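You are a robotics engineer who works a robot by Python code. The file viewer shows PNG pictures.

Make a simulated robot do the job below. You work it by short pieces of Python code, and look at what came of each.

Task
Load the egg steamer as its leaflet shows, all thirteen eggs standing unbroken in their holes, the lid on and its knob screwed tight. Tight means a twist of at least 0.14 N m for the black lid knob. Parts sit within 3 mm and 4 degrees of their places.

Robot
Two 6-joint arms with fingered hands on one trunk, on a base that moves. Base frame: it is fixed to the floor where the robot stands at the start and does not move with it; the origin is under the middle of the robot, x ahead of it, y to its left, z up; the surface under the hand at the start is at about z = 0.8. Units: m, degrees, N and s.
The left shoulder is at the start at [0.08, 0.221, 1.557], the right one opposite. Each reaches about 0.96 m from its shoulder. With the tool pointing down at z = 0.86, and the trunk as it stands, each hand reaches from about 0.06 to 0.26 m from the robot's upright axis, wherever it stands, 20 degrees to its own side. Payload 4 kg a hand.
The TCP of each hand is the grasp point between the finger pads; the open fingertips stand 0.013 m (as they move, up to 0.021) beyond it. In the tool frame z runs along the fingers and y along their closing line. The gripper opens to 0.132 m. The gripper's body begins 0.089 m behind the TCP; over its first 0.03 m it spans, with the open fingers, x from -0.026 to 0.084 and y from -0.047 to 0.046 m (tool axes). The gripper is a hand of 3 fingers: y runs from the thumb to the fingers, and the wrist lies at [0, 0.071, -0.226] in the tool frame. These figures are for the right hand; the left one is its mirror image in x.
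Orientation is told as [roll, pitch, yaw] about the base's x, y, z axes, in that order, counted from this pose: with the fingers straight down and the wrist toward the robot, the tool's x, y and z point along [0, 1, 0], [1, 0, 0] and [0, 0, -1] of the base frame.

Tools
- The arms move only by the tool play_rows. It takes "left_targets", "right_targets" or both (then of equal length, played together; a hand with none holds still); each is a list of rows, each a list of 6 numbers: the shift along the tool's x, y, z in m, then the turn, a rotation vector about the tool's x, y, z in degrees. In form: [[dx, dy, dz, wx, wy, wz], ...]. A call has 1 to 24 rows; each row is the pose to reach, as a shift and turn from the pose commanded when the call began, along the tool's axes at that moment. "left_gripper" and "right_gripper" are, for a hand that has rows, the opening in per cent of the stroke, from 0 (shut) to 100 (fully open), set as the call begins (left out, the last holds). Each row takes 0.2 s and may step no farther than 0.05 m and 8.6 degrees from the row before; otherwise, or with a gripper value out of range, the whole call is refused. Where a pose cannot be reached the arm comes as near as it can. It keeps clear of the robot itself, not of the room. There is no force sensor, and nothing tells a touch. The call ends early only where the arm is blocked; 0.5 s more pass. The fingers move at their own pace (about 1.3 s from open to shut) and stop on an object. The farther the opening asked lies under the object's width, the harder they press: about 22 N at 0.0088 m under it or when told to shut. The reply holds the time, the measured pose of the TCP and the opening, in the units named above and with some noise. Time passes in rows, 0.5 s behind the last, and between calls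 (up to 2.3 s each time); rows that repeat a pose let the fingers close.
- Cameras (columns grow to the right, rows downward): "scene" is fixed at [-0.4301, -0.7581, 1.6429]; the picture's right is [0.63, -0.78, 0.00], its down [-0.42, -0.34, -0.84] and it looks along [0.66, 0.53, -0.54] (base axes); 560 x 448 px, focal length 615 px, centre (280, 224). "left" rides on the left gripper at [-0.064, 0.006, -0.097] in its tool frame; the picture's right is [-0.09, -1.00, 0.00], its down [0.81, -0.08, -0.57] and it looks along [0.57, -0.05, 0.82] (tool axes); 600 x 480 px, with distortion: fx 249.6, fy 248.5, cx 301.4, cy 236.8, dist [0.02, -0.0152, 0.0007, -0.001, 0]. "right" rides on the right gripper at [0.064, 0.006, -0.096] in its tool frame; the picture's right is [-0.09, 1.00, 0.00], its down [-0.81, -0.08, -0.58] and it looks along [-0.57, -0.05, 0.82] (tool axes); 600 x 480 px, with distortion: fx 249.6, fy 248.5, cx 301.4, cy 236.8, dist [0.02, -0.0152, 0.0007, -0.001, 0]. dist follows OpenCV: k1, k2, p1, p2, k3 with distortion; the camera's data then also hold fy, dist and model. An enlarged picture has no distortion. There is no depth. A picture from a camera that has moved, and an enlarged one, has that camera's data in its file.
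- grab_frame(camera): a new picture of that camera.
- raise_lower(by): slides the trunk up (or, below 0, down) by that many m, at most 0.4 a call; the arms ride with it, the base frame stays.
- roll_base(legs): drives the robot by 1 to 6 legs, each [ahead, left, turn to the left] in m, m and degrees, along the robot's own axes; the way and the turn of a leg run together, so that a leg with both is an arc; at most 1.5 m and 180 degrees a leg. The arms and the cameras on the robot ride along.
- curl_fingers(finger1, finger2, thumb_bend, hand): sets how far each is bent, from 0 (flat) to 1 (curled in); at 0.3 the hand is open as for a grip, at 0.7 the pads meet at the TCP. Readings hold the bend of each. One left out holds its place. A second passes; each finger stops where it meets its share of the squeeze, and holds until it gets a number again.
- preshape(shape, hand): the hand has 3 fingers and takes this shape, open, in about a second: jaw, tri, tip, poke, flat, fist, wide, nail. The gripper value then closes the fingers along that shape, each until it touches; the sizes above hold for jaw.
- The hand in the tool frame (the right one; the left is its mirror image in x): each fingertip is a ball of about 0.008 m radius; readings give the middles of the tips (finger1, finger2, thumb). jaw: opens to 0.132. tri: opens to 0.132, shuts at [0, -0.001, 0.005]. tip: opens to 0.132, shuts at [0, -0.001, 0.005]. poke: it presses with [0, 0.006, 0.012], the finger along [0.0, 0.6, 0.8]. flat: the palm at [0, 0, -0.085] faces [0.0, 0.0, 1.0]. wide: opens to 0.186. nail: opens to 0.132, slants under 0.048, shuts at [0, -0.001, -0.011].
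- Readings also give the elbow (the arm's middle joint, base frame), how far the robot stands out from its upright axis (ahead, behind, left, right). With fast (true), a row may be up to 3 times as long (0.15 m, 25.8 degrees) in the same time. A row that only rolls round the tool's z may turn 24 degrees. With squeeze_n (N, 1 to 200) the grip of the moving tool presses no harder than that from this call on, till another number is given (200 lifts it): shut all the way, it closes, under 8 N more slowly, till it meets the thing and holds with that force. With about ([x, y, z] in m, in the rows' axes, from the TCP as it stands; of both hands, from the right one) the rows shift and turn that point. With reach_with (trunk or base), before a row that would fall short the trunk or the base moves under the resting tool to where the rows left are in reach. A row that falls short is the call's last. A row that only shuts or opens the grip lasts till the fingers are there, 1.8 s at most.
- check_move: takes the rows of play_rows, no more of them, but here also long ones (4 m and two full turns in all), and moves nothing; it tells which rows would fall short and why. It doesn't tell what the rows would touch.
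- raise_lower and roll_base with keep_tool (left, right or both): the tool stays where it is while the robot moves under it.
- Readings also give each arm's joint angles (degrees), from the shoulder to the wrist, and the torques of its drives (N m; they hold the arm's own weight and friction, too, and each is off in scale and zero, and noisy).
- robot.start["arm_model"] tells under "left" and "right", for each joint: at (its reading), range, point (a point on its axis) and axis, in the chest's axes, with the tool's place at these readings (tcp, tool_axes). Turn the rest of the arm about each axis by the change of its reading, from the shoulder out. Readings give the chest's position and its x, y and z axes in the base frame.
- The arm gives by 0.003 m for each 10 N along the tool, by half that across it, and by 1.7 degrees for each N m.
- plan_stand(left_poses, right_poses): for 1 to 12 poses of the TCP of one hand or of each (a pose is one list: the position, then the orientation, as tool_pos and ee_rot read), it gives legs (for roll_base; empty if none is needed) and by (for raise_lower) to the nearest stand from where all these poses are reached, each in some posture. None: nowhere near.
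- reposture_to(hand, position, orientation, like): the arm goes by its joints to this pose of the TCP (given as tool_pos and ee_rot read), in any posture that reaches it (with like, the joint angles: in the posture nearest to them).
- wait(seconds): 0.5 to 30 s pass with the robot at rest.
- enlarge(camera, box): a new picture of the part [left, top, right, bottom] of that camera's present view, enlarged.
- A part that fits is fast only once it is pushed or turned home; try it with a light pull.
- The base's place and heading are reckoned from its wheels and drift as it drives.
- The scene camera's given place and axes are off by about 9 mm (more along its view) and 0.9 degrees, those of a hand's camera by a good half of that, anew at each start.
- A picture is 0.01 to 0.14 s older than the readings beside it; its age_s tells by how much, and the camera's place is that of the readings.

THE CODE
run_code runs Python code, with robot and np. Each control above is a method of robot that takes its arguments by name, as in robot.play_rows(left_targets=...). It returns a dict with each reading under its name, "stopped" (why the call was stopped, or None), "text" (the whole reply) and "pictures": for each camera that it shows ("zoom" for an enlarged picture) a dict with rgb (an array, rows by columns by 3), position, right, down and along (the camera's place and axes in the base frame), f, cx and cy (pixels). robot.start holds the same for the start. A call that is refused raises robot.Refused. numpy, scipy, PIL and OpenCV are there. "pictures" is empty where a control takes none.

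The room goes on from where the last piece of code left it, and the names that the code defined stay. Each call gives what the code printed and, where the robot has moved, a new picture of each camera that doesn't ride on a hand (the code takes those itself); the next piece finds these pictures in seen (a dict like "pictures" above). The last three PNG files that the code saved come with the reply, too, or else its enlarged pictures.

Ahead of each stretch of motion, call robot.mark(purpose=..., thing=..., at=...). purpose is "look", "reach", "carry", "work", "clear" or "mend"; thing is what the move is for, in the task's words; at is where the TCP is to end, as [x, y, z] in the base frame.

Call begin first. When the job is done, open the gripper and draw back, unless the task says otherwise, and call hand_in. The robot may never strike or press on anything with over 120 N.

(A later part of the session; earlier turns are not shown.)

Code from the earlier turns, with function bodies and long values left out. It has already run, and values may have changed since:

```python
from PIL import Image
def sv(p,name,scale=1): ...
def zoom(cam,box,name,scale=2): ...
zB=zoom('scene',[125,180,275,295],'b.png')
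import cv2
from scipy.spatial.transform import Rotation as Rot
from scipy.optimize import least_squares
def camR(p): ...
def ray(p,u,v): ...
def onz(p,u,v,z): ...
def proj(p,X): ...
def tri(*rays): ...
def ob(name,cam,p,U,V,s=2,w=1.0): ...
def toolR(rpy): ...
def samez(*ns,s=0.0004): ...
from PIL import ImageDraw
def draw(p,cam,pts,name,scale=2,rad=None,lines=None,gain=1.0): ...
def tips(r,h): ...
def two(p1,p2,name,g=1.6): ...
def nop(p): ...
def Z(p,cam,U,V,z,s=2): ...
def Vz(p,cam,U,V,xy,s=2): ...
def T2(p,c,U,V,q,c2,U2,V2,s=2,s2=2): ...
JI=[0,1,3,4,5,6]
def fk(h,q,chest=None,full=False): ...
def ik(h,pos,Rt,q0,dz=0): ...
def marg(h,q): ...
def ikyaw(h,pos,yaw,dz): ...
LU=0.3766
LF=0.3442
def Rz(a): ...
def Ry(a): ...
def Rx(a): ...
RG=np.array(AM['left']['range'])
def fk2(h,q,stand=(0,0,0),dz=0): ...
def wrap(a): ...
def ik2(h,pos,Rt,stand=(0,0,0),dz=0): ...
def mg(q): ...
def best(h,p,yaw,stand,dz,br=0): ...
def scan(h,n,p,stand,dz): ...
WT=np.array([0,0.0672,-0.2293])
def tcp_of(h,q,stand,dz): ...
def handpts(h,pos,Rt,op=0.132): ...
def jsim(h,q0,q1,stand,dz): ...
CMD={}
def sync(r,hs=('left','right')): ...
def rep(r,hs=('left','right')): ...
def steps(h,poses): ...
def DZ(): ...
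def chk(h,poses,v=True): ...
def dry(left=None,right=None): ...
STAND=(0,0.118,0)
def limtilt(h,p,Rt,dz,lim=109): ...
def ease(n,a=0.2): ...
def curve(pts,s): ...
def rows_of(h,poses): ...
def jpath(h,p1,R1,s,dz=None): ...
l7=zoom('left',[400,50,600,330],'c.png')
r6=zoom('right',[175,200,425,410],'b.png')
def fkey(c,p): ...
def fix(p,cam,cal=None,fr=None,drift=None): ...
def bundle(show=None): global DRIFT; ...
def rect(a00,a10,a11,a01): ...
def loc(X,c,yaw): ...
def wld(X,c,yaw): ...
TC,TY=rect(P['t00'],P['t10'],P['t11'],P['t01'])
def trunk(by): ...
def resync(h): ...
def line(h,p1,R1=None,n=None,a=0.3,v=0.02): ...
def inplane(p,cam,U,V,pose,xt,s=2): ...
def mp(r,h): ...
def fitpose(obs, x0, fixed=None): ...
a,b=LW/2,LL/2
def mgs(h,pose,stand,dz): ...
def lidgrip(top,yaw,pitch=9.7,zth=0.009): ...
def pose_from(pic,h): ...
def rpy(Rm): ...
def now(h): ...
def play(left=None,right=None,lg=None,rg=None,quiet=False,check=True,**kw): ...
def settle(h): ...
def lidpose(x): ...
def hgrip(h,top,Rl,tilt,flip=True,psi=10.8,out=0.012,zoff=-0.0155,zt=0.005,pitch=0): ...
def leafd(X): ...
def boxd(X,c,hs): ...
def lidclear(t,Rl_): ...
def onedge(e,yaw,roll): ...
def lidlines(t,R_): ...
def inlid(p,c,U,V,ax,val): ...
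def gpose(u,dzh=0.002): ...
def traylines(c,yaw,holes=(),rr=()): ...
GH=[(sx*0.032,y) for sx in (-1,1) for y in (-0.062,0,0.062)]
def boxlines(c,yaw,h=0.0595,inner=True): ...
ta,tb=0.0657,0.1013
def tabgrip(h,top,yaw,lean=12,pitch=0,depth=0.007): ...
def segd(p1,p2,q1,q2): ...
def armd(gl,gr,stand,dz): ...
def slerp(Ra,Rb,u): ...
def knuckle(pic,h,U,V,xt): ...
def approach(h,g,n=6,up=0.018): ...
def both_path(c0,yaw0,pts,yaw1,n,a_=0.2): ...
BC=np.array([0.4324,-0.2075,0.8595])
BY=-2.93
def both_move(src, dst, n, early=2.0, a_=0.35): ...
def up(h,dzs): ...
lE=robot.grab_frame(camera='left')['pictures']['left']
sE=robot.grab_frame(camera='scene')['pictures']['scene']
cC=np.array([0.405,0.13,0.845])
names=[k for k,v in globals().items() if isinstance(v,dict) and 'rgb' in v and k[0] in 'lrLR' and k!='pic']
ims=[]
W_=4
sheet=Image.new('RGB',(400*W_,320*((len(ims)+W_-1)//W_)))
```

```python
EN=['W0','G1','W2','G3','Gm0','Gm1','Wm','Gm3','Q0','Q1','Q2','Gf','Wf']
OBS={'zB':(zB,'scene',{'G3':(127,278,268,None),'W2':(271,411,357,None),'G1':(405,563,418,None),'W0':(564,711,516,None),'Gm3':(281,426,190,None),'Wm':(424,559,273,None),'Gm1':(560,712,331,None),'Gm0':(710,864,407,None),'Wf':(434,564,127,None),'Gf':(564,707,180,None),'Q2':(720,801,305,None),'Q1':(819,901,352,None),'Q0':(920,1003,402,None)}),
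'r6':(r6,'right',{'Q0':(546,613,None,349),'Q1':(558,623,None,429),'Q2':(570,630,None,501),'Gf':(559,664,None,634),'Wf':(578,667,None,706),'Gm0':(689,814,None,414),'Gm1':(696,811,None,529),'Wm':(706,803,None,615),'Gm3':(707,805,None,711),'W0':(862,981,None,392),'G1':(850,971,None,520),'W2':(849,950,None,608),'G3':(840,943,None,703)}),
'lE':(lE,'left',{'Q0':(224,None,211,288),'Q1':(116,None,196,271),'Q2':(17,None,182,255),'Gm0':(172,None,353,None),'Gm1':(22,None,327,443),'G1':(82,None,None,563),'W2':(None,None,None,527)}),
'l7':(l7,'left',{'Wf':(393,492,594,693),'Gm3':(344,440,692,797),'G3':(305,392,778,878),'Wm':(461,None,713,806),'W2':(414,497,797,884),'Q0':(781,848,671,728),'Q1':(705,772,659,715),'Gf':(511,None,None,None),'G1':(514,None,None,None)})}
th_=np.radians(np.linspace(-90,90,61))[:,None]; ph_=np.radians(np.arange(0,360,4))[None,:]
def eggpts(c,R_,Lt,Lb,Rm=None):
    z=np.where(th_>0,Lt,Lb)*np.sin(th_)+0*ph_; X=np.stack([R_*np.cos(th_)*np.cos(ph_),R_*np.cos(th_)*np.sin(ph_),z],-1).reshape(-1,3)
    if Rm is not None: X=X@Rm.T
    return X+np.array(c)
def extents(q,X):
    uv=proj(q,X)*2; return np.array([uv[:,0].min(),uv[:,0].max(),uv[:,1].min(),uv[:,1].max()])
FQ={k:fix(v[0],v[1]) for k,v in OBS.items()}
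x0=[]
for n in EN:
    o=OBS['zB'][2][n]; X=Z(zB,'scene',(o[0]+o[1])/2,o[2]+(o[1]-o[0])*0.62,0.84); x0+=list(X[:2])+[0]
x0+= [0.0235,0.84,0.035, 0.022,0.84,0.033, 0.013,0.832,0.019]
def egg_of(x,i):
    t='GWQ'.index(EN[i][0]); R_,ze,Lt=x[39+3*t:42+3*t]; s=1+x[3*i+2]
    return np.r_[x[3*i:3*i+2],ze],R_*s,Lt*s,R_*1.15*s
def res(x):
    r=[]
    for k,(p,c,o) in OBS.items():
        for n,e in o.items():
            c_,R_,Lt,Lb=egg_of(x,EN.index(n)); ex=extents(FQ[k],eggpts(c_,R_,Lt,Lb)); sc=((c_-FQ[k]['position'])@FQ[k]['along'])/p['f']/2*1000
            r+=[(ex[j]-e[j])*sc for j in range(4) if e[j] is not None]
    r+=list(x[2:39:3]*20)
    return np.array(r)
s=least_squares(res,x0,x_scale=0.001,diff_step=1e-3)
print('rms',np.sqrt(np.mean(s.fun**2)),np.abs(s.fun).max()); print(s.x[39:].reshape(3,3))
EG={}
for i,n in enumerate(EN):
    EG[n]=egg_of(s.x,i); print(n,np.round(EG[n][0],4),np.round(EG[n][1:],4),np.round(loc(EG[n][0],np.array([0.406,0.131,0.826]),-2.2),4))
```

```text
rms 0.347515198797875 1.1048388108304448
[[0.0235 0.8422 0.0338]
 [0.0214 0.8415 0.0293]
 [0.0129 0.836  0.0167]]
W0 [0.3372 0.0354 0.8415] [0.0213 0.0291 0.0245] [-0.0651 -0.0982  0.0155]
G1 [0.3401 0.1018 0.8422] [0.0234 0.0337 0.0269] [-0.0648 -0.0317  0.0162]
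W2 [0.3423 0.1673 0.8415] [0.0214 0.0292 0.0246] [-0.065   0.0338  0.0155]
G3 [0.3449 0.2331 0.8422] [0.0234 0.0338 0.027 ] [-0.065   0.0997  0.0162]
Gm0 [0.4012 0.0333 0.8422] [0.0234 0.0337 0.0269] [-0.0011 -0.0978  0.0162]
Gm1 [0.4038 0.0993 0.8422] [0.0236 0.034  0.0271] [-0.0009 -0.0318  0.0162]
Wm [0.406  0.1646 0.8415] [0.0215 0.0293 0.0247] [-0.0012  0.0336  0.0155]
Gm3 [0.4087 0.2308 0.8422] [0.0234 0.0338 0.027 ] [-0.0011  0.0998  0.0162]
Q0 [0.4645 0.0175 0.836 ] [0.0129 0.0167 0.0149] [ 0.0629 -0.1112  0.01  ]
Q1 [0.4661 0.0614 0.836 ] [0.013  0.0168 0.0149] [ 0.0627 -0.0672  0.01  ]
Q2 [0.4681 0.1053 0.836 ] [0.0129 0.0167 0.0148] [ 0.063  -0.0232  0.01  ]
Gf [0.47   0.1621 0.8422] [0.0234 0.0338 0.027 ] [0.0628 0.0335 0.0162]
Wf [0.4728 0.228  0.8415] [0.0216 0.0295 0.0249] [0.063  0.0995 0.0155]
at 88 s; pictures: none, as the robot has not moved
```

```python
print(RG, JI, a,b, BC,BY, GH)
def fingers_sph(w):
    # spheres (tool frame) of the fingers at opening w
    yf=w/2+0.008; yt=w/2+0.009
    I=lambda y,xs,vs: np.array([np.interp(y,xs,[v[0] for v in vs]),np.interp(y,xs,[v[1] for v in vs])])
    DIP=I(yf,[0.008,0.017,0.037,0.074],[(0.025,-0.0115),(0.032,-0.0135),(0.047,-0.017),(0.070,-0.019)])
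    PIP=I(yf,[0.008,0.017,0.037,0.074],[(0.037,-0.0445),(0.0415,-0.0465),(0.0515,-0.050),(0.0565,-0.052)])
    TJ=I(yt,[0.009,0.018,0.0385,0.075],[(-0.041,-0.0425),(-0.046,-0.044),(-0.057,-0.047),(-0.068,-0.052)])
    S=[];tag=[]
    for x in (-0.012,0.012):
        T=np.array([yf,0.005]); Kn=np.array([0.030,-0.095])
        for u in np.linspace(0,1,6): S.append([x,*(T+(DIP-T)*u),0.008+0.0015*u]); tag.append('f')
        for u in np.linspace(0,1,7)[1:]: S.append([x,*(DIP+(PIP-DIP)*u),0.0095+0.0025*u]); tag.append('f')
        for u in np.linspace(0,1,6)[1:]: S.append([x,*(PIP+(Kn-PIP)*u),0.013]); tag.append('f')
    T=np.array([-yt,0.004])
    for u in np.linspace(0,1,12): S.append([0,*(T+(TJ-T)*u),np.interp(u,[0,0.4,0.6,1],[0.0087,0.009,0.0105,0.0125])]); tag.append('t')
    for u in np.linspace(0,1,6)[1:]: S.append([0,*(TJ+(np.array([-0.030,-0.095])-TJ)*u),0.014]); tag.append('t')
    return np.array(S),np.array(tag)
def boxsd(X,c,hs):
    d=np.abs(X-c)-hs; return np.linalg.norm(np.maximum(d,0),axis=-1)+np.minimum(d.max(-1),0)
tt_=np.radians(np.linspace(-90,90,91))
def eggsd(X,e):
    c,R_,Lt,Lb=e; r=np.hypot(X[:,0]-c[0],X[:,1]-c[1]); z=X[:,2]-c[2]
    pr=R_*np.cos(tt_); pz=np.where(tt_>0,Lt,Lb)*np.sin(tt_)
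    d=np.sqrt((r[:,None]-pr)**2+(z[:,None]-pz)**2).min(1); ins=(r/R_)**2+(z/np.where(z>0,Lt,Lb))**2<1
    return np.where(ins,-d,d)
def steam_boxes(zr,zt):
    B={}
    for s in (-1,1):
        B['side%+d'%s]=(np.array([s*(a-0.00105),0,(zr+0.8)/2]),np.array([0.00105,b,(zr-0.8)/2]))
        B['end%+d'%s]=(np.array([0,s*(b-0.00105),(zr+0.8)/2]),np.array([a,0.00105,(zr-0.8)/2]))
        B['tab%+d'%s]=(np.array([0,s*0.0885,zt+0.016]),np.array([0.0155,0.0015,0.016]))
    B['tray']=(np.array([0,0,zt-0.002]),np.array([ta,tb,0.002]))
    return B
def clear(pose,w,eggs,boxes=None,c=None,yaw=None,detail=False):
    S,tag=fingers_sph(w); X=pose[0]+S[:,:3]@pose[1].T; out={}
    for k,e in eggs.items():
        if np.linalg.norm(e[0][:2]-pose[0][:2])<0.13: d=eggsd(X,e)-S[:,3]; i=d.argmin(); out[k]=(d[i],tag[i])
    if boxes:
        Xl=(X-np.r_[c[:2],0])@Rz(yaw)
        for k,(bc,hs) in boxes.items(): d=boxsd(Xl,bc,hs)-S[:,3]; i=d.argmin(); out[k]=(d[i],tag[i])
    if detail: return ' '.join('%s:%s%.1f'%(k,v[1],v[0]*1000) for k,v in sorted(out.items(),key=lambda kv:kv[1][0])[:4])
    return min([v[0] for v in out.values()]+[0.05])
def eggR(yaw,tf=0,ts=0):
    # tf: wrist leans toward the fingers' side; ts: wrist leans to the left of that direction
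    return Rz(yaw)@Ry(tf)@Rx(-ts)@toolR([0,0,0])
def egrip(c,yaw,tf=0,ts=0,hz=0.003,yo=0.0007):
    Rt=eggR(yaw,tf,ts); return np.array(c)+[0,0,hz]-Rt@np.array([0,yo,0.0045]),Rt
ZG=0.845
HG={}
for nx,sx in (('n',-1),('f',1)):
    for ny,sy in (('-',-1),('0',0),('+',1)):
        X=wld([sx*0.032,sy*0.062,0],np.r_[BC[:2],ZG],BY); HG[nx+ny]=(X,0.0235,0.0338,0.027)
BXG=steam_boxes(0.8595,0.831)
import itertools
def best(h,hole,others,yaws,w=0.049,dz=None,tfs=(0,4,8),tss=(-15,-10,-5,0,5,10,15),top=4,H=HG,BX=BXG,hz=0.003,mmin=3):
    dz=DZ() if dz is None else dz; out=[]
    for yaw,tf,ts in itertools.product(yaws,tfs,tss):
        g=egrip(H[hole][0],yaw,tf,ts,hz); o=ik2(h,*g,STAND,dz)
        if not o or mg(o[0])<mmin: continue
        out.append((clear(g,w,{k:H[k] for k in others},BX,BC,BY),yaw,tf,ts,mg(o[0]),o[0]))
    out.sort(key=lambda t:-t[0]+0.00008*(abs(t[2])*2+abs(t[3])))
    for t in out[:top]: print(h,hole,'cl %.1f yaw %d tf %d ts %d mg %.0f'%(t[0]*1000,*t[1:5]),np.round(t[5]),clear(egrip(H[hole][0],*t[1:4],hz),w,{k:H[k] for k in others},BX,BC,BY,True))
    if not out: print(h,hole,'none')
for hole,y0 in (('f+',-138),('f-',132),('n+',-48),('n-',42)):
    for h in ('left','right'):
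        best(h,hole,[k for k in HG if k!=hole],range(y0-20,y0+21,4),top=2)
```

```text
[[-107.  107.]
 [ -66.  124.]
 [   0.    0.]
 [   2.  147.]
 [-164.  164.]
 [-115.  115.]
 [-172.  172.]] [0, 1, 3, 4, 5, 6] 0.0704 0.1061 [ 0.4324 -0.2075  0.8595] -2.93 [(-0.032, -0.062), (-0.032, 0), (-0.032, 0.062), (0.032, -0.062), (0.032, 0), (0.032, 0.062)]
left f+ cl -1.0 yaw -138 tf 0 ts -15 mg 23 [-59.  41.   0.  25. -46. -68. -55.] n+:f-1.0 side+1:t2.0 end+1:t2.3 f0:f3.1
left f+ cl -3.5 yaw -142 tf 0 ts -15 mg 28 [-58.  38.   0.  30. -46. -67. -60.] n+:f-3.5 side+1:t-0.0 end+1:t3.8 f0:f5.0
right f+ cl 1.1 yaw -138 tf 4 ts 0 mg 48 [ 17.  -6.   0.  93.  40. -67. 111.] side+1:t1.1 f0:f1.2 n+:f2.7 tray:f6.3
right f+ cl 1.4 yaw -138 tf 4 ts -5 mg 52 [ 15.  -8.   0.  95.  38. -62. 110.] n+:f1.4 side+1:t1.7 f0:f2.1 tray:f5.2
left f- none
right f- cl 1.5 yaw 132 tf 4 ts 5 mg 29 [  21.   -7.    0.   94.  -20.  -47. -143.] n-:f1.5 side+1:t1.8 f0:f2.0 tray:f5.2
right f- cl 1.1 yaw 132 tf 4 ts 0 mg 32 [  18.   -5.    0.   93.  -27.  -50. -140.] f0:f1.1 side+1:t1.2 n-:f2.8 tray:f6.3
left n+ none
right n+ cl -7.6 yaw -68 tf 0 ts 0 mg 3 [  16.   -2.    0.   90.   33. -112.   57.] n0:f-7.6 end+1:t-2.5 tray:f8.5 side-1:t10.8
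right n+ cl -7.6 yaw -64 tf 0 ts -5 mg 3 [  18.   -4.    0.   92.   33. -112.   50.] n0:f-7.6 end+1:t-0.8 side-1:t7.2 tray:f7.5
left n- none
right n- cl 1.1 yaw 42 tf 4 ts 0 mg 6 [  16.    2.    0.   84.  -38. -109.  -63.] side-1:t1.1 n0:f1.2 f-:f2.7 tray:f6.3
right n- cl 1.4 yaw 42 tf 4 ts -5 mg 4 [  18.    5.    0.   80.  -37. -111.  -67.] f-:f1.4 side-1:t1.7 n0:f2.1 tray:f5.2
at 88 s; pictures: none, as the robot has not moved
```

```python
def mgq(h,g,stand,dz):
    o=ik2(h,*g,stand,dz); 
    if not o: return '   .     '
    return '%4.0f/%4.0f'%(mg(o[0]),o[0][1])
cases=[('f+',-138,4,-3),('f-',132,4,3),('n+',-48,4,3),('n-',42,4,-3)]
print(LU,LF,WT)
for stand in [STAND,(-0.06,0.118,0),(-0.12,0.118,0),(0,0.0,0),(-0.08,0.0,0),(-0.08,0.06,0),(0,0.2,0),(-0.06,0.2,0)]:
  for dz in (-0.12,-0.05,0.025):
    print(stand,dz,' | '.join(h[0]+' '+' '.join(mgq(h,egrip(HG[k][0],y,tf,ts),stand,dz) for k,y,tf,ts in cases) for h in ('left','right')))
```

```text
0.3766 0.3442 [ 0.      0.0672 -0.2293]
(0, 0.118, 0) -0.12 l   22/  48    .         .         .      | r   40/  -8   25/  -7  -19/   2   -4/   3
(0, 0.118, 0) -0.05 l    .         .         .         .      | r   51/  -7   30/  -6   -8/   3    5/   4
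(0, 0.118, 0) 0.025 l    .         .         .         .      | r   61/  -4   39/  -3    4/   7   16/   8
(-0.06, 0.118, 0) -0.12 l    .         .         .         .      | r   43/   1   28/   2  -16/  12   -4/  12
(-0.06, 0.118, 0) -0.05 l    .         .         .         .      | r   53/   2   34/   2   -5/  13    6/  14
(-0.06, 0.118, 0) 0.025 l    .         .         .         .      | r   63/   5   44/   6    9/  18   19/  19
(-0.12, 0.118, 0) -0.12 l    .         .         .         .      | r   46/  10   32/  11  -12/  21   -2/  22
(-0.12, 0.118, 0) -0.05 l    .         .         .         .      | r   56/  11   38/  12    0/  24    9/  25
(-0.12, 0.118, 0) 0.025 l    .         .         .         .      | r   51/  16   50/  17    .         .     
(0, 0.0, 0) -0.12 l   23/  23    1/  26  -14/  32   29/  36 | r   34/ -10   38/ -10   -9/   1  -15/   1
(0, 0.0, 0) -0.05 l   33/  25    5/  30    4/  40    .      | r   41/  -9   50/  -9    0/   2   -5/   1
(0, 0.0, 0) 0.025 l    .         .         .         .      | r   50/  -6   60/  -6   12/   5    7/   5
(-0.08, 0.0, 0) -0.12 l   32/  33   -7/  37    .         .      | r   36/   2   46/   2   -7/  13  -12/  13
(-0.08, 0.0, 0) -0.05 l   21/  42    .         .         .      | r   42/   3   53/   3    3/  15   -2/  14
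(-0.08, 0.0, 0) 0.025 l    .         .         .         .      | r   53/   7   64/   7   16/  21   12/  20
(-0.08, 0.06, 0) -0.12 l   23/  48    .         .         .      | r   44/   2   38/   3  -11/  13   -8/  14
(-0.08, 0.06, 0) -0.05 l    .         .         .         .      | r   51/   3   44/   3   -1/  15    2/  15
(-0.08, 0.06, 0) 0.025 l    .         .         .         .      | r   62/   7   55/   7   13/  21   16/  21
(0, 0.2, 0) -0.12 l    .         .         .         .      | r   34/  -3   12/  -2  -23/   7    3/   8
(0, 0.2, 0) -0.05 l    .         .         .         .      | r   43/  -3   15/  -1  -11/   8   12/   9
(0, 0.2, 0) 0.025 l    .         .         .         .      | r   52/   1   20/   3    3/  12   24/  14
(-0.06, 0.2, 0) -0.12 l    .         .         .         .      | r   37/   5   17/   6  -19/  15    4/  17
(-0.06, 0.2, 0) -0.05 l    .         .         .         .      | r   46/   6   21/   7   -7/  17   13/  19
(-0.06, 0.2, 0) 0.025 l    .         .         .         .      | r   57/  10   29/  12    9/  24   27/  26
at 88 s; pictures: none, as the robot has not moved
```

```python
for n,(U_,V_) in {'G1':(484,601),'W0':(637,683),'G3':(203,441),'Gm0':(787,588),'Q0':(961,496),'W2':(341,517),'Gm1':(636,507),'Q1':(860,445)}.items():
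    X=Z(zB,'scene',U_,V_,0.826); print(n,np.round(np.linalg.norm(X[:2]-EG[n][0][:2]),4), np.round(extents(FQ['zB'],eggpts(*EG[n]))[3]),V_)
def table(h,hole,H,BX,yaws,tfs,tss,w,dz,hz=0.003,mmin=5,lift=0.02):
    S,tag=fingers_sph(w); rows=[]; oth=[k for k in H if k!=hole]
    for yaw,tf,ts in itertools.product(yaws,tfs,tss):
        g=egrip(H[hole][0],yaw,tf,ts,hz); o=ik2(h,g[0]+[0,0,lift],g[1],STAND,dz); o2=ik2(h,*g,STAND,dz)
        if not o or not o2 or min(mg(o[0]),mg(o2[0]))<mmin or o[0][1]<-20: continue
        X=g[0]+S[:,:3]@g[1].T; Xl=(X-np.r_[BC[:2],0])@Rz(BY)
        cw=min((boxsd(Xl,bc,hs)-S[:,3]).min() for k,(bc,hs) in BX.items() if k!='tray')
        if cw<-0.002: continue
        rows.append([yaw,tf,ts,mg(o[0]),cw]+[(eggsd(X,H[k])-S[:,3]).min() for k in oth])
    return np.array(rows),oth
TB={k:table('right',k,HG,BXG,range(-178,180,4),(-3,0,3,6),(-12,-8,-4,0,4,8,12),0.048,0.025) for k in HG}
def pickbest(T,present,yr=(-180,180)):
    R_,oth=T; m=(R_[:,0]>=yr[0])&(R_[:,0]<=yr[1]); R_=R_[m]
    if not len(R_): return -1,None
    c=np.min(R_[:,[4]+[5+oth.index(k) for k in present]],1); sc=np.minimum(c,0.005)-0.00006*(2*abs(R_[:,1])+abs(R_[:,2])); i=sc.argmax(); return c[i],R_[i,:4]
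res_=[]
for order in itertools.permutations(HG):
    cs=[pickbest(TB[k],order[:i]) for i,k in enumerate(order)]
    v=sorted(min(c[0],0.005) for c in cs); res_.append((v[0]+0.3*v[1]+0.1*v[2],order,cs))
res_.sort(key=lambda t:-t[0])
for sc,order,cs in res_[:60:4]: print(' '.join('%s:%.1f(%d,%d,%d)'%(k,c[0]*1000,*c[1][:3]) for k,c in zip(order,cs)))
```

```text
G1 0.02 604.0 601
W0 0.0176 684.0 683
G3 0.0185 447.0 441
Gm0 0.0192 592.0 588
Q0 0.0106 496.0 496
W2 0.0179 519.0 517
Gm1 0.0191 512.0 507
Q1 0.0105 445.0 445
n-:4.7(50,6,4) n+:4.6(-58,6,-12) n0:2.7(42,3,-12) f-:4.8(126,6,0) f+:4.7(-130,6,4) f0:1.9(130,0,8)
n-:4.7(50,6,4) n+:4.6(-58,6,-12) f+:4.7(-130,6,4) n0:2.7(42,3,-12) f-:4.8(126,6,0) f0:1.9(130,0,8)
n-:4.7(50,6,4) f-:4.8(126,6,0) f+:4.7(-130,6,4) n+:4.6(-58,6,-12) n0:2.7(42,3,-12) f0:1.9(130,0,8)
n+:4.6(-58,6,-12) n-:4.7(50,6,4) n0:2.7(42,3,-12) f-:4.8(126,6,0) f+:4.7(-130,6,4) f0:1.9(130,0,8)
n+:4.6(-58,6,-12) n-:4.7(50,6,4) f+:4.7(-130,6,4) n0:2.7(42,3,-12) f-:4.8(126,6,0) f0:1.9(130,0,8)
n+:4.6(-58,6,-12) f-:4.8(126,6,0) f+:4.7(-130,6,4) n-:4.7(50,6,4) n0:2.7(42,3,-12) f0:1.9(130,0,8)
f-:4.8(126,6,0) n-:4.7(50,6,4) n+:4.6(-58,6,-12) n0:2.7(42,3,-12) f+:4.7(-130,6,4) f0:1.9(130,0,8)
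f-:4.8(126,6,0) n+:4.6(-58,6,-12) n-:4.7(50,6,4) f+:4.7(-130,6,4) n0:2.7(42,3,-12) f0:1.9(130,0,8)
f+:4.7(-130,6,4) n-:4.7(50,6,4) n+:4.6(-58,6,-12) n0:2.7(42,3,-12) f-:4.8(126,6,0) f0:1.9(130,0,8)
f+:4.7(-130,6,4) n+:4.6(-58,6,-12) n-:4.7(50,6,4) f-:4.8(126,6,0) n0:2.7(42,3,-12) f0:1.9(130,0,8)
n+:4.6(-58,6,-12) n0:5.0(-62,0,-4) n-:2.7(42,3,-12) f-:4.8(126,6,0) f+:4.7(-130,6,4) f0:1.9(130,0,8)
f+:4.7(-130,6,4) n+:4.6(-58,6,-12) n0:5.0(-62,0,-4) n-:2.7(42,3,-12) f-:4.8(126,6,0) f0:1.9(130,0,8)
n+:4.6(-58,6,-12) n-:4.7(50,6,4) n0:2.7(42,3,-12) f+:4.7(-130,6,4) f0:5.7(-126,0,0) f-:1.9(130,0,8)
f+:4.7(-130,6,4) n+:4.6(-58,6,-12) n-:4.7(50,6,4) n0:2.7(42,3,-12) f0:5.7(-126,0,0) f-:1.9(130,0,8)
n+:4.6(-58,6,-12) f+:4.7(-130,6,4) n0:5.0(-62,0,-4) n-:2.7(42,3,-12) f0:5.7(-126,0,0) f-:1.9(130,0,8)
at 88 s; pictures: none, as the robot has not moved
```

```python
def pickbest(T,present,yr=(-180,180),cap=0.0035,pen=0.00008):
    R_,oth=T; m=(R_[:,0]>=yr[0])&(R_[:,0]<=yr[1]); R_=R_[m]
    if not len(R_): return -1,None
    c=np.min(R_[:,[4]+[5+oth.index(k) for k in present]],1); sc=np.minimum(c,cap)+0.1*np.minimum(c,0.008)-pen*(2*abs(R_[:,1])+abs(R_[:,2])); i=sc.argmax(); return c[i],R_[i,:4]
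for order in (['n+','n0','f+','f0','n-','f-'],['n+','f+','n0','f0','n-','f-'],['n+','f+','n-','f-','n0','f0'],['n+','f+','n0','n-','f-','f0']):
    print(' '.join('%s:%.1f(%d,%d,%d) mg%d'%(k,c[0]*1000,*c[1]) for k,c in [(k,pickbest(TB[k],order[:i])) for i,k in enumerate(order)]))
TBOX={'tier':(np.array([0,0,0.854]),np.array([a,b,0.046]))}
def pickopts(h,n,left_,tf,ts,yaws,dz,w=0.052,hz=0.003):
    s=''
    for yaw in yaws:
        g=egrip(EG[n][0],yaw,tf,ts,hz); o=ik2(h,*g,STAND,dz); o2=ik2(h,g[0]+[0,0,0.08],g[1],STAND,dz)
        if not o or not o2: s+=' [%d .]'%yaw; continue
        s+=' [%d c%.0f m%.0f j2 %.0f]'%(yaw,clear(g,w,{k:EG[k] for k in left_ if k!=n},TBOX,TC,TY)*1000,min(mg(o[0]),mg(o2[0])),o[0][1])
    print(n,s)
for n in ['Gm0','Gm1','G1','Gf','Gm3','G3']:
    pickopts('right',n,EN,3,-6,(-137,-92,-60,-47,43,88,120,133),0.025)
```

```text
n+:2.7(-54,0,0) mg5 n0:4.5(-62,0,0) mg5 f+:3.8(-130,3,4) mg45 f0:5.7(-126,0,0) mg41 n-:2.7(42,3,-12) mg10 f-:1.9(130,0,8) mg30
n+:2.7(-54,0,0) mg5 f+:3.8(-130,3,4) mg45 n0:4.5(-62,0,0) mg5 f0:5.7(-126,0,0) mg41 n-:2.7(42,3,-12) mg10 f-:1.9(130,0,8) mg30
n+:2.7(-54,0,0) mg5 f+:3.8(-130,3,4) mg45 n-:3.8(50,3,4) mg20 f-:3.9(126,3,0) mg45 n0:2.7(42,3,-12) mg6 f0:1.9(130,0,8) mg44
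n+:2.7(-54,0,0) mg5 f+:3.8(-130,3,4) mg45 n0:4.5(-62,0,0) mg5 n-:2.7(42,3,-12) mg10 f-:3.9(126,3,0) mg45 f0:1.9(130,0,8) mg44
Gm0  [-137 c4 m21 j2 -14] [-92 c-3 m41 j2 -9] [-60 c9 m17 j2 -2] [-47 c11 m9 j2 1] [43 c5 m-13 j2 13] [88 c-5 m1 j2 9] [120 c-5 m18 j2 3] [133 c3 m27 j2 -0]
Gm1  [-137 c1 m4 j2 -9] [-92 c-4 m48 j2 -5] [-60 c-5 m24 j2 1] [-47 c3 m16 j2 4] [43 c7 m-12 j2 20] [88 c-3 m-1 j2 17] [120 c-3 m15 j2 10] [133 c3 m22 j2 7]
G1  [-137 c8 m-8 j2 -16] [-92 c-1 m43 j2 -14] [-60 c-1 m28 j2 -8] [-47 c3 m18 j2 -5] [43 c1 m-15 j2 9] [88 c-2 m-5 j2 8] [120 c-3 m9 j2 3] [133 c5 m17 j2 0]
Gf  [-137 c4 m1 j2 6] [-92 c-1 m51 j2 9] [-60 c2 m30 j2 16] [-47 c8 m21 j2 20] [43 .] [88 .] [120 c-2 m19 j2 34] [133 c5 m26 j2 27]
Gm3  [-137 c1 m2 j2 6] [-92 c-1 m53 j2 7] [-60 c-2 m37 j2 13] [-47 c5 m28 j2 16] [43 .] [88 .] [120 .] [133 c3 m20 j2 31]
G3  [-137 c7 m13 j2 -0] [-92 c-1 m45 j2 -1] [-60 c-2 m40 j2 4] [-47 c3 m31 j2 7] [43 c1 m-8 j2 32] [88 c-0 m-4 j2 33] [120 c11 m7 j2 25] [133 c14 m13 j2 21]
at 88 s; pictures: none, as the robot has not moved
```

```python
def pct(w): return (w-0.001)/0.186*100
robot.mark(purpose='clear',thing='green tray',at=[0.427,-0.295,0.98])
r=trunk(0.073); settle('left'); settle('right'); print(DZ())
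G0=egrip(EG['Gm0'][0],-56,2,-4)
n=20; s=ease(n,0.25)
XL=curve([CMD['left'][0],[0.50,0.10,1.03],[0.63,0.31,1.03]],ease(n,0.15)); RLp=toolR([0,0,88])
Lp=[(x,slerp(CMD['left'][1],RLp,u)) for x,u in zip(XL,s)]
XR=curve([CMD['right'][0],[0.415,-0.10,0.965],G0[0]+[0,-0.01,0.075],G0[0]+[0,0,0.045]],s)
Rp=[(x,slerp(CMD['right'][1],G0[1],u**2.2)) for x,u in zip(XR,s)]
chk('left',Lp); chk('right',Rp); print([round(armd(l,r_,STAND,DZ()),2) for l,r_ in zip(Lp,Rp)]); dry(Lp,Rp)
```

```text
left [ 0.4377 -0.1198  0.9786] [-6.8, -12.4, 89.4] w 0.0113 err mm [ 2.  -1.4 -3.2] deg [ 0.2 -0.   0.3] q [-53.0, 27.5, 0.0, 60.0, 13.7, -62.5, 135.6]
right [ 0.427  -0.2948  0.98  ] [6.9, -11.9, -93.6] w 0.01 err mm [-0.  -0.7 -2.9] deg [-0.3 -0.1  0.1] q [33.8, -0.2, 0.0, 97.8, 28.1, -105.8, 62.5]
t 89.3 chest [0.0019, 0.1155, 1.5817]
0.025100000000000122
left n 20 step [0.028 0.958] margins [36, 37, 39, 41, 40, 38, 35, 33, 30, 28, 27, 25, 23, 21, 20, 19, 18, 18, 18, 18]
right n 20 step [0.024 4.475] margins [9, 10, 10, 11, 12, 14, 15, 16, 17, 18, 18, 19, 19, 19, 19, 19, 19, 19, 19, 19]
[np.float64(0.19), np.float64(0.2), np.float64(0.21), np.float64(0.23), np.float64(0.25), np.float64(0.26), np.float64(0.28), np.float64(0.29), np.float64(0.3), np.float64(0.32), np.float64(0.33), np.float64(0.34), np.float64(0.35), np.float64(0.36), np.float64(0.37), np.float64(0.38), np.float64(0.39), np.float64(0.41), np.float64(0.42), np.float64(0.43)]
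every row is in reach
left fingertips at the last pose, as now bent (base frame): [[0.641, 0.321, 1.024], [0.617, 0.323, 1.024], [0.628, 0.295, 1.025]]
right fingertips at the last pose, as now bent (base frame): [[0.418, 0.029, 0.891], [0.398, 0.017, 0.889], [0.392, 0.046, 0.892]]
at 89 s; pictures: scene
```

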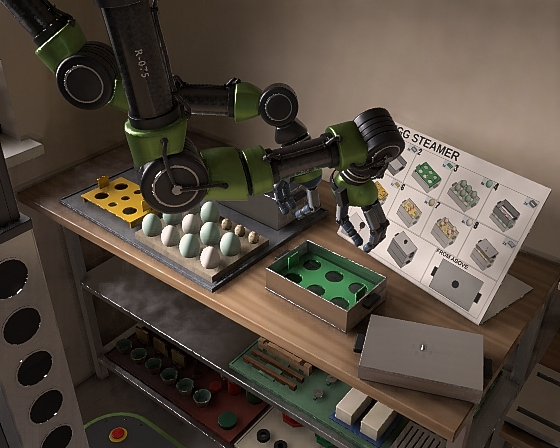

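```python
robot.mark(purpose='reach',thing='green egg',at=list(G0[0]))
r=play(Lp,Rp,rg=pct(0.052))
pR=robot.grab_frame(camera='right')['pictures']['right']; pp,RR=pose_from(pR,'right'); print((pp-CMD['right'][0])*1000, rpy(RR), rpy(CMD['right'][1]))
def eggline(q,e,Rm=None):
    X=eggpts(*e,Rm); uv=proj(q,X); hull=cv2.convexHull(uv.astype(np.float32),returnPoints=False)[:,0]; return uv[hull]
def drawe(p,cam,es,name,gain=1.4,circ=(),scale=2):
    q=fix(p,cam); rgb=255*(np.asarray(p['rgb'])/255)**(1/gain)
    im=Image.fromarray(rgb.astype(np.uint8)).resize((int(rgb.shape[1]*scale),int(rgb.shape[0]*scale)),Image.LANCZOS); d=ImageDraw.Draw(im)
    for e in es:
        if (e[0]-q['position'])@q['along']<0.04: continue
        for u,v in eggline(q,e[:4],e[4] if len(e)>4 else None)[::2]*scale: d.ellipse([u-1,v-1,u+1,v+1],fill='red')
    for c,r_ in circ:
        t=np.radians(np.arange(0,360,8)); X=np.array(c)+r_*np.c_[np.cos(t),np.sin(t),0*t]
        if ((X-q['position'])@q['along']).min()<0.03: continue
        for u,v in proj(q,X)*scale: d.ellipse([u-1,v-1,u+1,v+1],fill='magenta')
    im.save(name)
drawe(pR,'right',EG.values(),'pR.png')
pL=robot.grab_frame(camera='left')['pictures']['left']; drawe(pL,'left',EG.values(),'pL.png')
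```

```text
left [0.6277 0.3098 1.0292] [-0.2, 0.3, 88.1] w 0.0113 err mm [-2.3 -0.2 -0.8] deg [-0.3 -0.2  0.1] q [4.5, 26.9, 0.0, 68.1, 40.5, -97.6, 88.3]
right [0.4    0.0364 0.8964] [4.3, 2.3, -55.9] w 0.0503 err mm [-0.6  2.8  1.6] deg [ 0.4 -0.1  0.1] q [-10.0, -2.7, 0.0, 84.6, 39.9, -96.5, 63.8]
t 94.7 chest [0.0048, 0.1186, 1.5817]
[-1.1863  1.9372  1.884 ] [  4.2671   2.2536 -56.0026] [  4.   2. -56.]
at 95 s; pictures: scene, pR.png, pL.png
```

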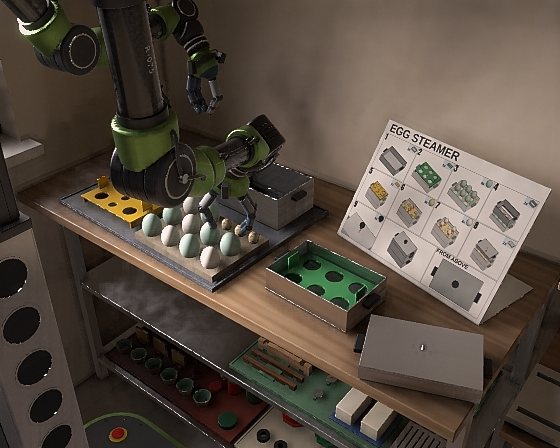

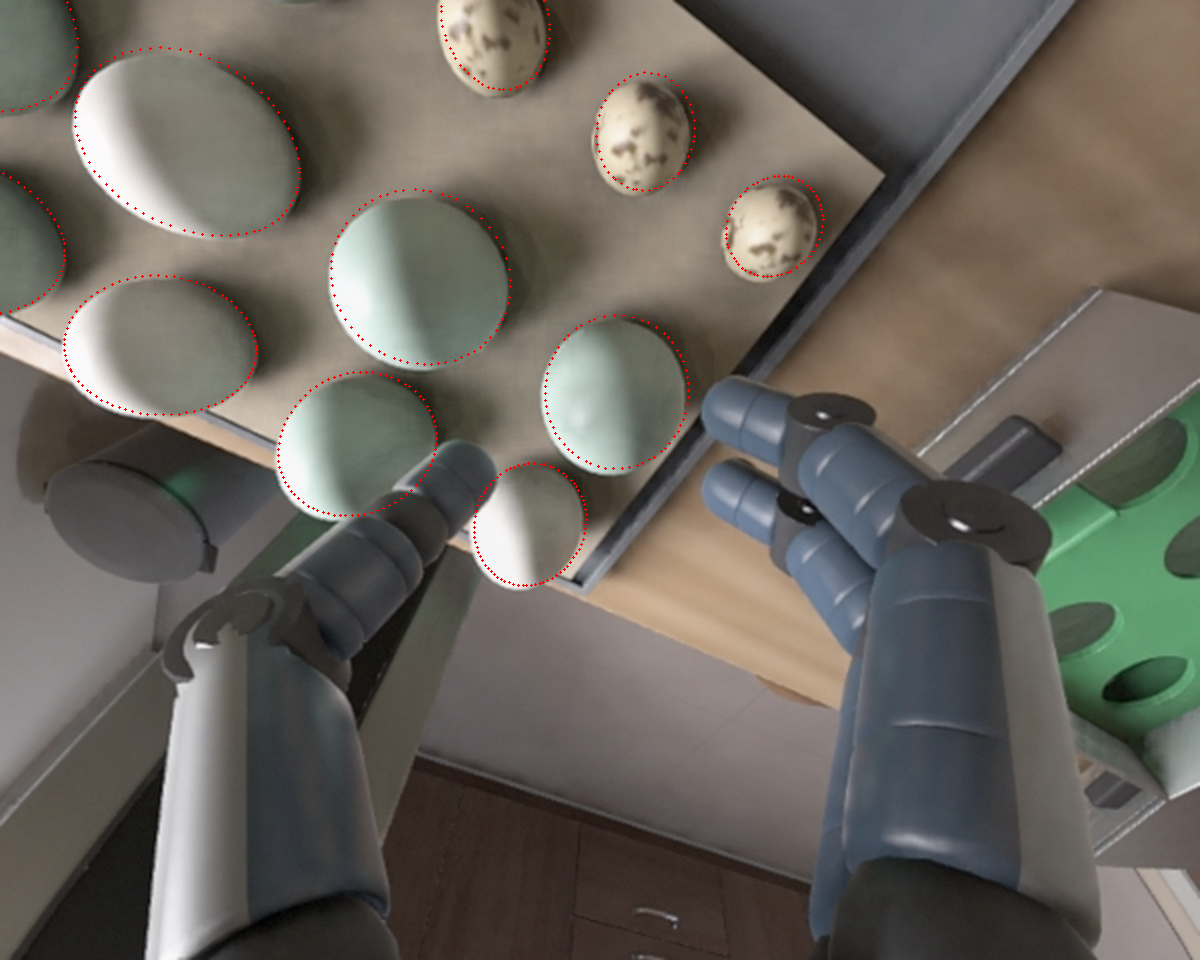

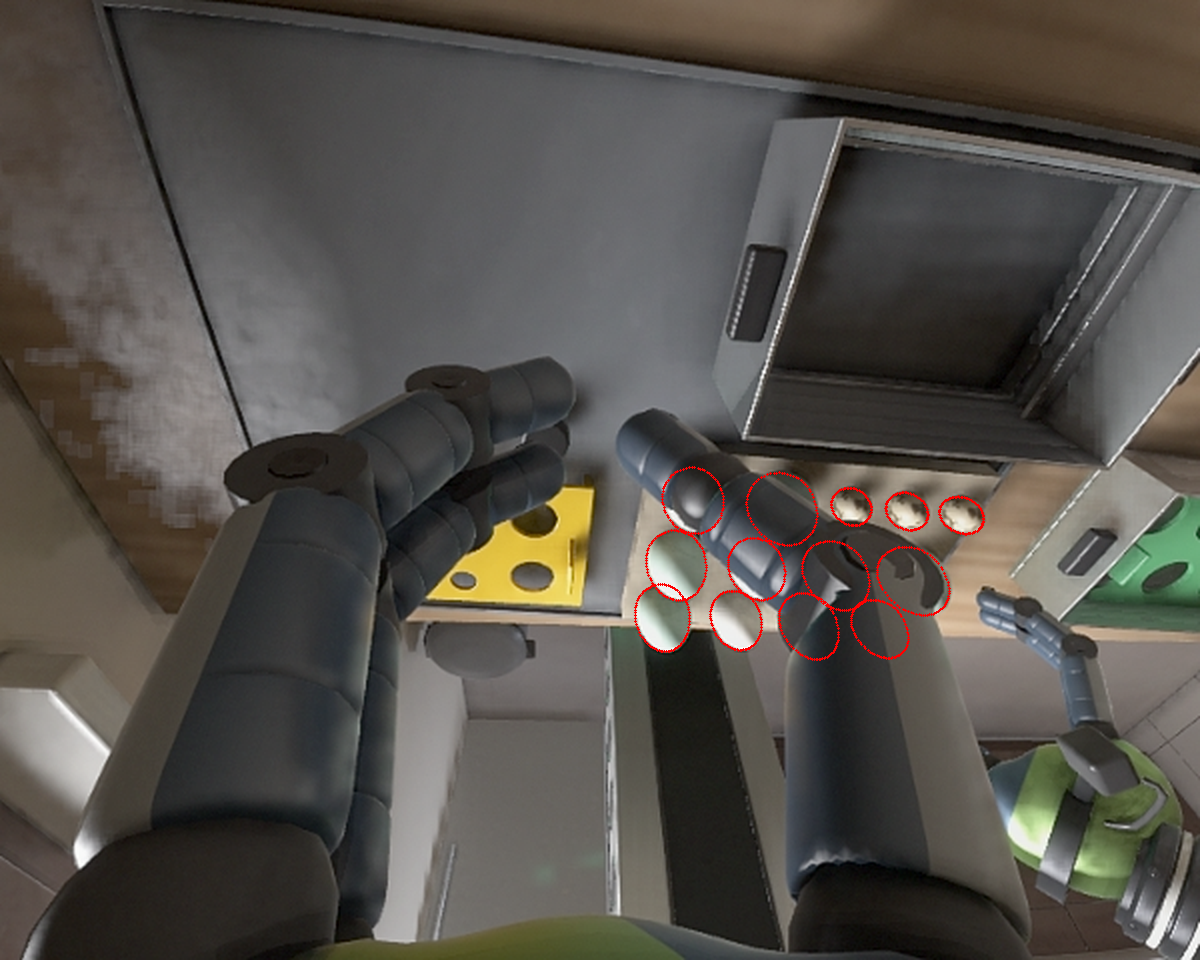

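```python
from scipy.ndimage import map_coordinates, gaussian_filter
def occl(q,uv,h,pose,w,pad=1.25):
    S,_=fingers_sph(w); X=pose[0]+S[:,:3]@pose[1].T; d=(X-q['position'])@q['along']; m=d>0.02
    c=proj(q,X[m]); rr=S[m,3]/d[m]*q['f']*pad*np.linalg.norm(X[m]-q['position'],axis=1)/d[m]
    return (np.linalg.norm(uv[:,None]-c[None],axis=2)<rr[None]).any(1)
def edges(p,uv,nrm,rng):
    img=gaussian_filter(255*(np.asarray(p['rgb']).astype(float)/255)**0.6,(0.8,0.8,0)); t=np.arange(-rng,rng+0.01,0.25)
    P_=uv[:,None]+nrm[:,None]*t[None,:,None]
    Vv=np.stack([map_coordinates(img[...,c],[P_[...,1]-0.5,P_[...,0]-0.5],order=1,mode='nearest') for c in range(3)],-1)
    g=np.linalg.norm(Vv[:,4:]-Vv[:,:-4],axis=-1); i=g.argmax(1); return t[2:-2][i],g.max(1)
def outline(q,e,Rm=None,n=72):
    uv=eggline(q,e,Rm); uv=np.r_[uv,uv[:1]]; d=np.r_[0,np.cumsum(np.linalg.norm(np.diff(uv,axis=0),axis=1))]; u=np.linspace(0,d[-1],n,endpoint=False)
    P_=np.c_[np.interp(u,d,uv[:,0]),np.interp(u,d,uv[:,1])]; T=np.roll(P_,-1,0)-np.roll(P_,1,0); N=np.c_[T[:,1],-T[:,0]]; N/=np.linalg.norm(N,axis=1)[:,None]
    N*=np.sign(((P_-P_.mean(0))*N).sum(1))[:,None]; return P_,N
def fitegg(views,e,free=(0,1),rng_mm=3,R0_=None,it=3,prior=None,zmin=None):
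    # views: (pic,cam,occluder or None); x=[dx,dy,dz,rx,ry,scale]
    x=np.zeros(6); R0_=np.eye(3) if R0_ is None else R0_
    def mk(x): return (e[0]+x[:3]*1e-3,*[v*(1+x[5]*0.01) for v in e[1:4]]),Rot.from_rotvec(np.radians([x[3],x[4],0])).as_matrix()@R0_
    for k in range(it):
        D=[]
        for p,cam,oc in views:
            q=fix(p,cam); mm=np.linalg.norm(e[0]-q['position'])/q['f']*1000; ee,Rm=mk(x); P_,N=outline(q,ee,Rm); h_,w_=np.asarray(p['rgb']).shape[:2]
            ok=(P_[:,0]>4)&(P_[:,0]<w_-4)&(P_[:,1]>4)&(P_[:,1]<h_-4)
            if oc: ok&=~occl(q,P_,*oc)
            t,g=edges(p,P_,N,max(2,(rng_mm if k==0 else 1.2)/mm)); ok&=g>4
            D.append((q,(P_+N*t[:,None])[ok],N[ok],mm))
        def rs(y):
            xx=x.copy(); xx[list(free)]=y; ee,Rm=mk(xx); X=eggpts(*ee,Rm); r=[]
            for q,E_,N,mm in D: r.append(((proj(q,X)@N.T).max(0)-(E_*N).sum(1))*mm)
            if prior is not None: r.append(xx/np.array(prior)*0.3)
            return np.concatenate(r)
        s_=least_squares(rs,x[list(free)]+1e-3,loss='cauchy',f_scale=0.3,diff_step=None,jac='3-point',x_scale=1.0); x[list(free)]=s_.x
    ee,Rm=mk(x); print('fit',np.round(x,2),'n',len(s_.fun),'inl',int((abs(s_.fun)<0.4).sum()),'med %.2f'%np.median(abs(s_.fun))); return (*ee,Rm),x
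def zoomat(cam,X,rad,pic=None):
    pic=pic or robot.grab_frame(camera=cam)['pictures'][cam]; q=fix(pic,cam); u,v=proj(q,X)[0]; H_,W_=np.asarray(pic['rgb']).shape[:2]
    hh=min(rad/np.linalg.norm(np.array(X)-q['position'])*q['f'],H_/2-1); hw=hh*1.25; u=np.clip(u,hw,W_-hw); v=np.clip(v,hh,H_-hh)
    return robot.enlarge(camera=cam,box=[int(round(t)) for t in (u-hw,v-hh,u+hw,v+hh)])['pictures']['zoom']
zr=zoomat('right',EG['Gm0'][0]+[0,0,0.015],0.055,pR)
pp,RR=pose_from(pR,'right'); oc=('right',(pp,RR),0.0503)
for n in ['Gm0','Gm1','W0','Q0']: fitegg([(pR,'right',oc)],EG[n])
e1,_=fitegg([(zr,'right',oc)],EG['Gm0']); fitegg([(zr,'right',oc)],EG['Gm0'],free=(0,1,2))
TP=pp+np.array(r['right_fingertips'])@RR.T
drawe(zr,'right',[e1]+[(t,0.008,0.008,0.008) for t in TP],'zr.png')
```

```text
fit [-2.19  0.25  0.    0.    0.    0.  ] n 71 inl 61 med 0.16
fit [-2.16  0.    0.    0.    0.    0.  ] n 71 inl 69 med 0.16
fit [-1.35  0.87  0.    0.    0.    0.  ] n 54 inl 26 med 0.46
fit [-2.1   0.31  0.    0.    0.    0.  ] n 71 inl 49 med 0.18
fit [-2.16  0.17  0.    0.    0.    0.  ] n 71 inl 67 med 0.12
fit [-1.86  0.33  0.91  0.    0.    0.  ] n 71 inl 69 med 0.08
at 95 s; pictures: zr.png
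```

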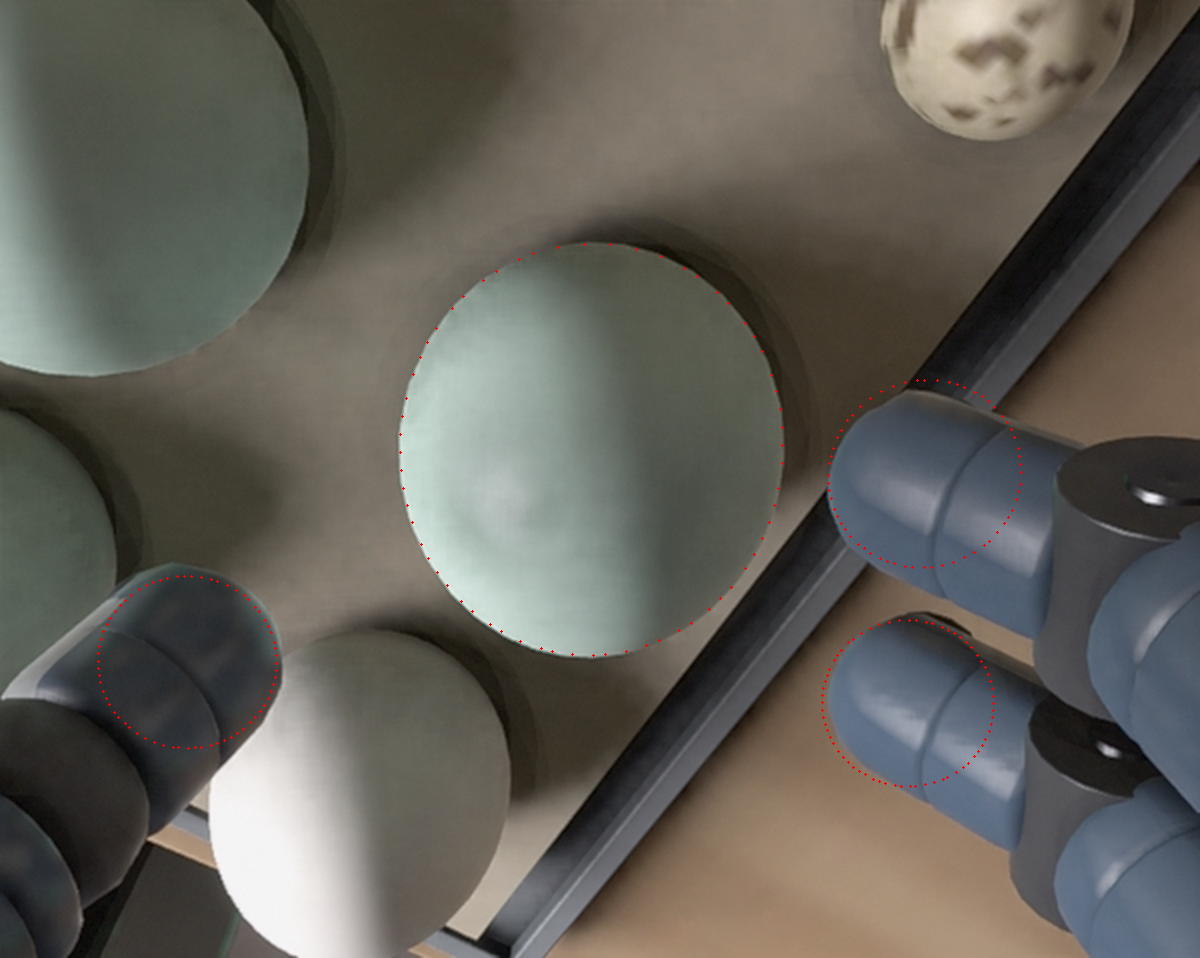

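```python
cE=EG['Gm0'][0]+[-0.002,0.0002,0]
settle('right'); G0=egrip(cE,-56,2,-4)
P_=approach('right',G0,n=6,up=0.025)
r=play(right=P_)
pR=robot.grab_frame(camera='right')['pictures']['right']; pp,RR=pose_from(pR,'right'); print((pp-G0[0])*1000, rpy(RR))
zr=zoomat('right',cE+[0,0,0.003],0.05,pR); oc=('right',(pp,RR),0.0503)
e1,_=fitegg([(zr,'right',oc)],(cE,*EG['Gm0'][1:]),free=(0,1,2)); print('egg in tool',RR.T@(e1[0]-pp)*1000)
drawe(zr,'right',[e1],'zr.png')
```

```text
right [0.3997 0.0333 0.8487] [4.1, 1.8, -55.9] w 0.0503 err mm [ 1.1 -0.5 -1.1] deg [-0.1 -0.2  0.1] q [-10.0, -0.2, 0.0, 73.6, 39.1, -90.0, 58.4]
t 96.4 chest [0.0049, 0.1187, 1.5817]
[ 1.295  -0.2556 -1.9214] [  4.0073   1.8764 -55.8027]
fit [ 0.65  0.19 -0.14  0.    0.    0.  ] n 64 inl 63 med 0.09
egg in tool [-0.3674  0.0032  5.7161]
at 96 s; pictures: scene, zr.png
```

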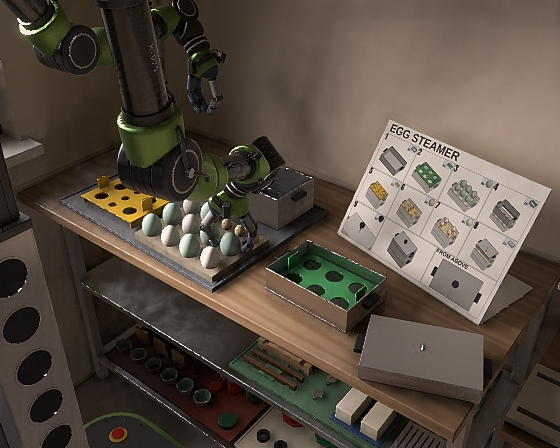

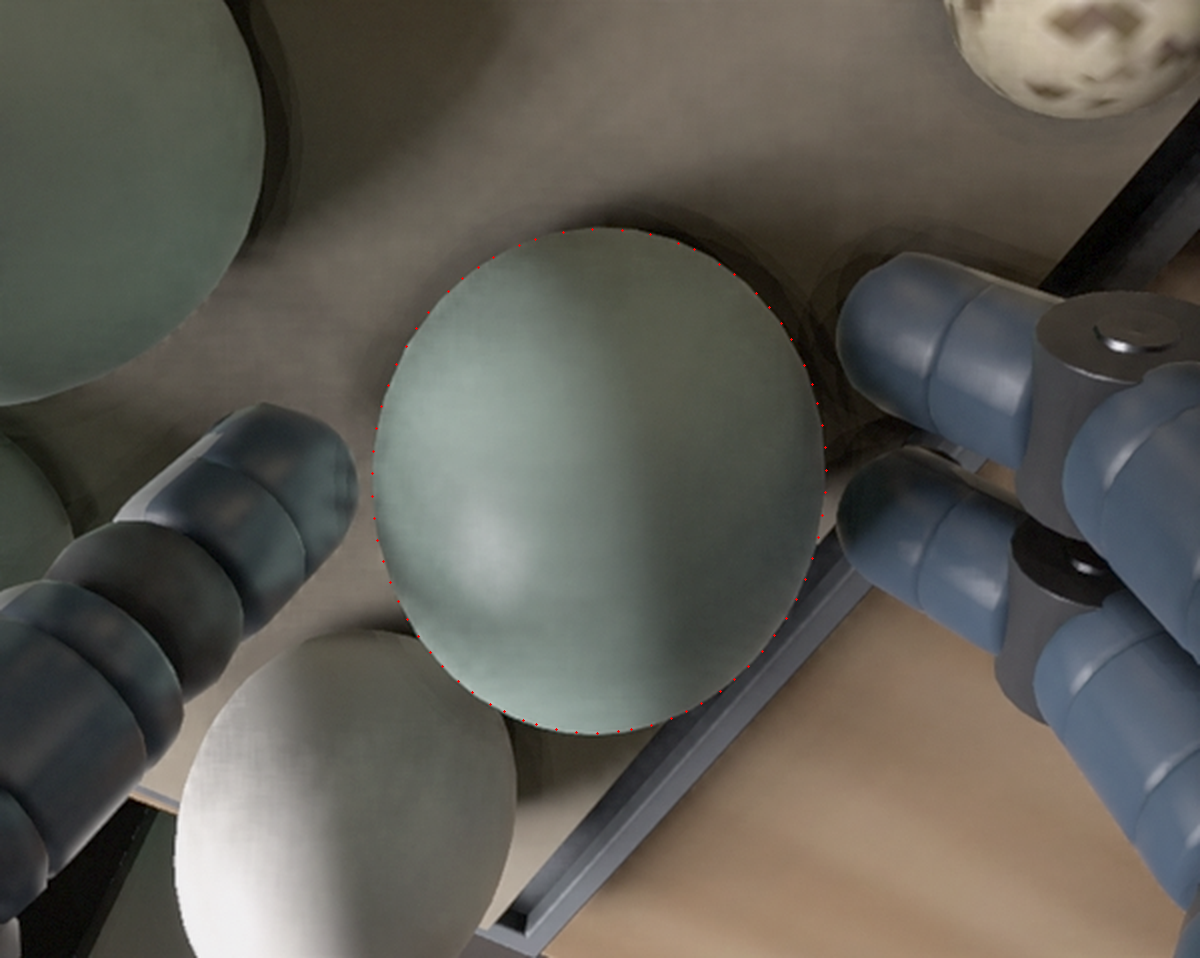

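```python
CMD['right']=(pp,RR)
robot.mark(purpose='reach',thing='green egg',at=list(pp))
g=(pp+RR@[0,-0.0008,0],RR)
r=play(right=[g]*2,rg=0,squeeze_n=5)
print(r['right_fingertips'])
pR=robot.grab_frame(camera='right')['pictures']['right']; pp,RR=pose_from(pR,'right')
zr=zoomat('right',cE+[0,0,0.003],0.05,pR); oc=('right',(pp,RR),0.042)
e2,_=fitegg([(zr,'right',oc)],e1[:4],free=(0,1,2,3,4),prior=[2,2,2,3,3,1]); print('egg in tool',RR.T@(e2[0]-pp)*1000)
drawe(zr,'right',[e2],'zr.png')
```

```text
right [0.3993 0.0332 0.8475] [4.1, 1.8, -55.9] w 0.0397 err mm [-0.2 -1.  -0.4] deg [-0.  -0.1 -0.1] q [-10.2, -0.3, 0.0, 73.7, 39.1, -89.8, 58.6]
t 97.7 chest [0.005, 0.1186, 1.5817]
[[0.0116, 0.0276, 0.005], [-0.0121, 0.0275, 0.0049], [-0.0004, -0.0272, 0.0037]]
fit [ 0.04 -1.84  0.94  0.82 -2.86  0.  ] n 58 inl 56 med 0.05
egg in tool [-0.3627  0.9727  5.4464]
at 98 s; pictures: scene, zr.png
```

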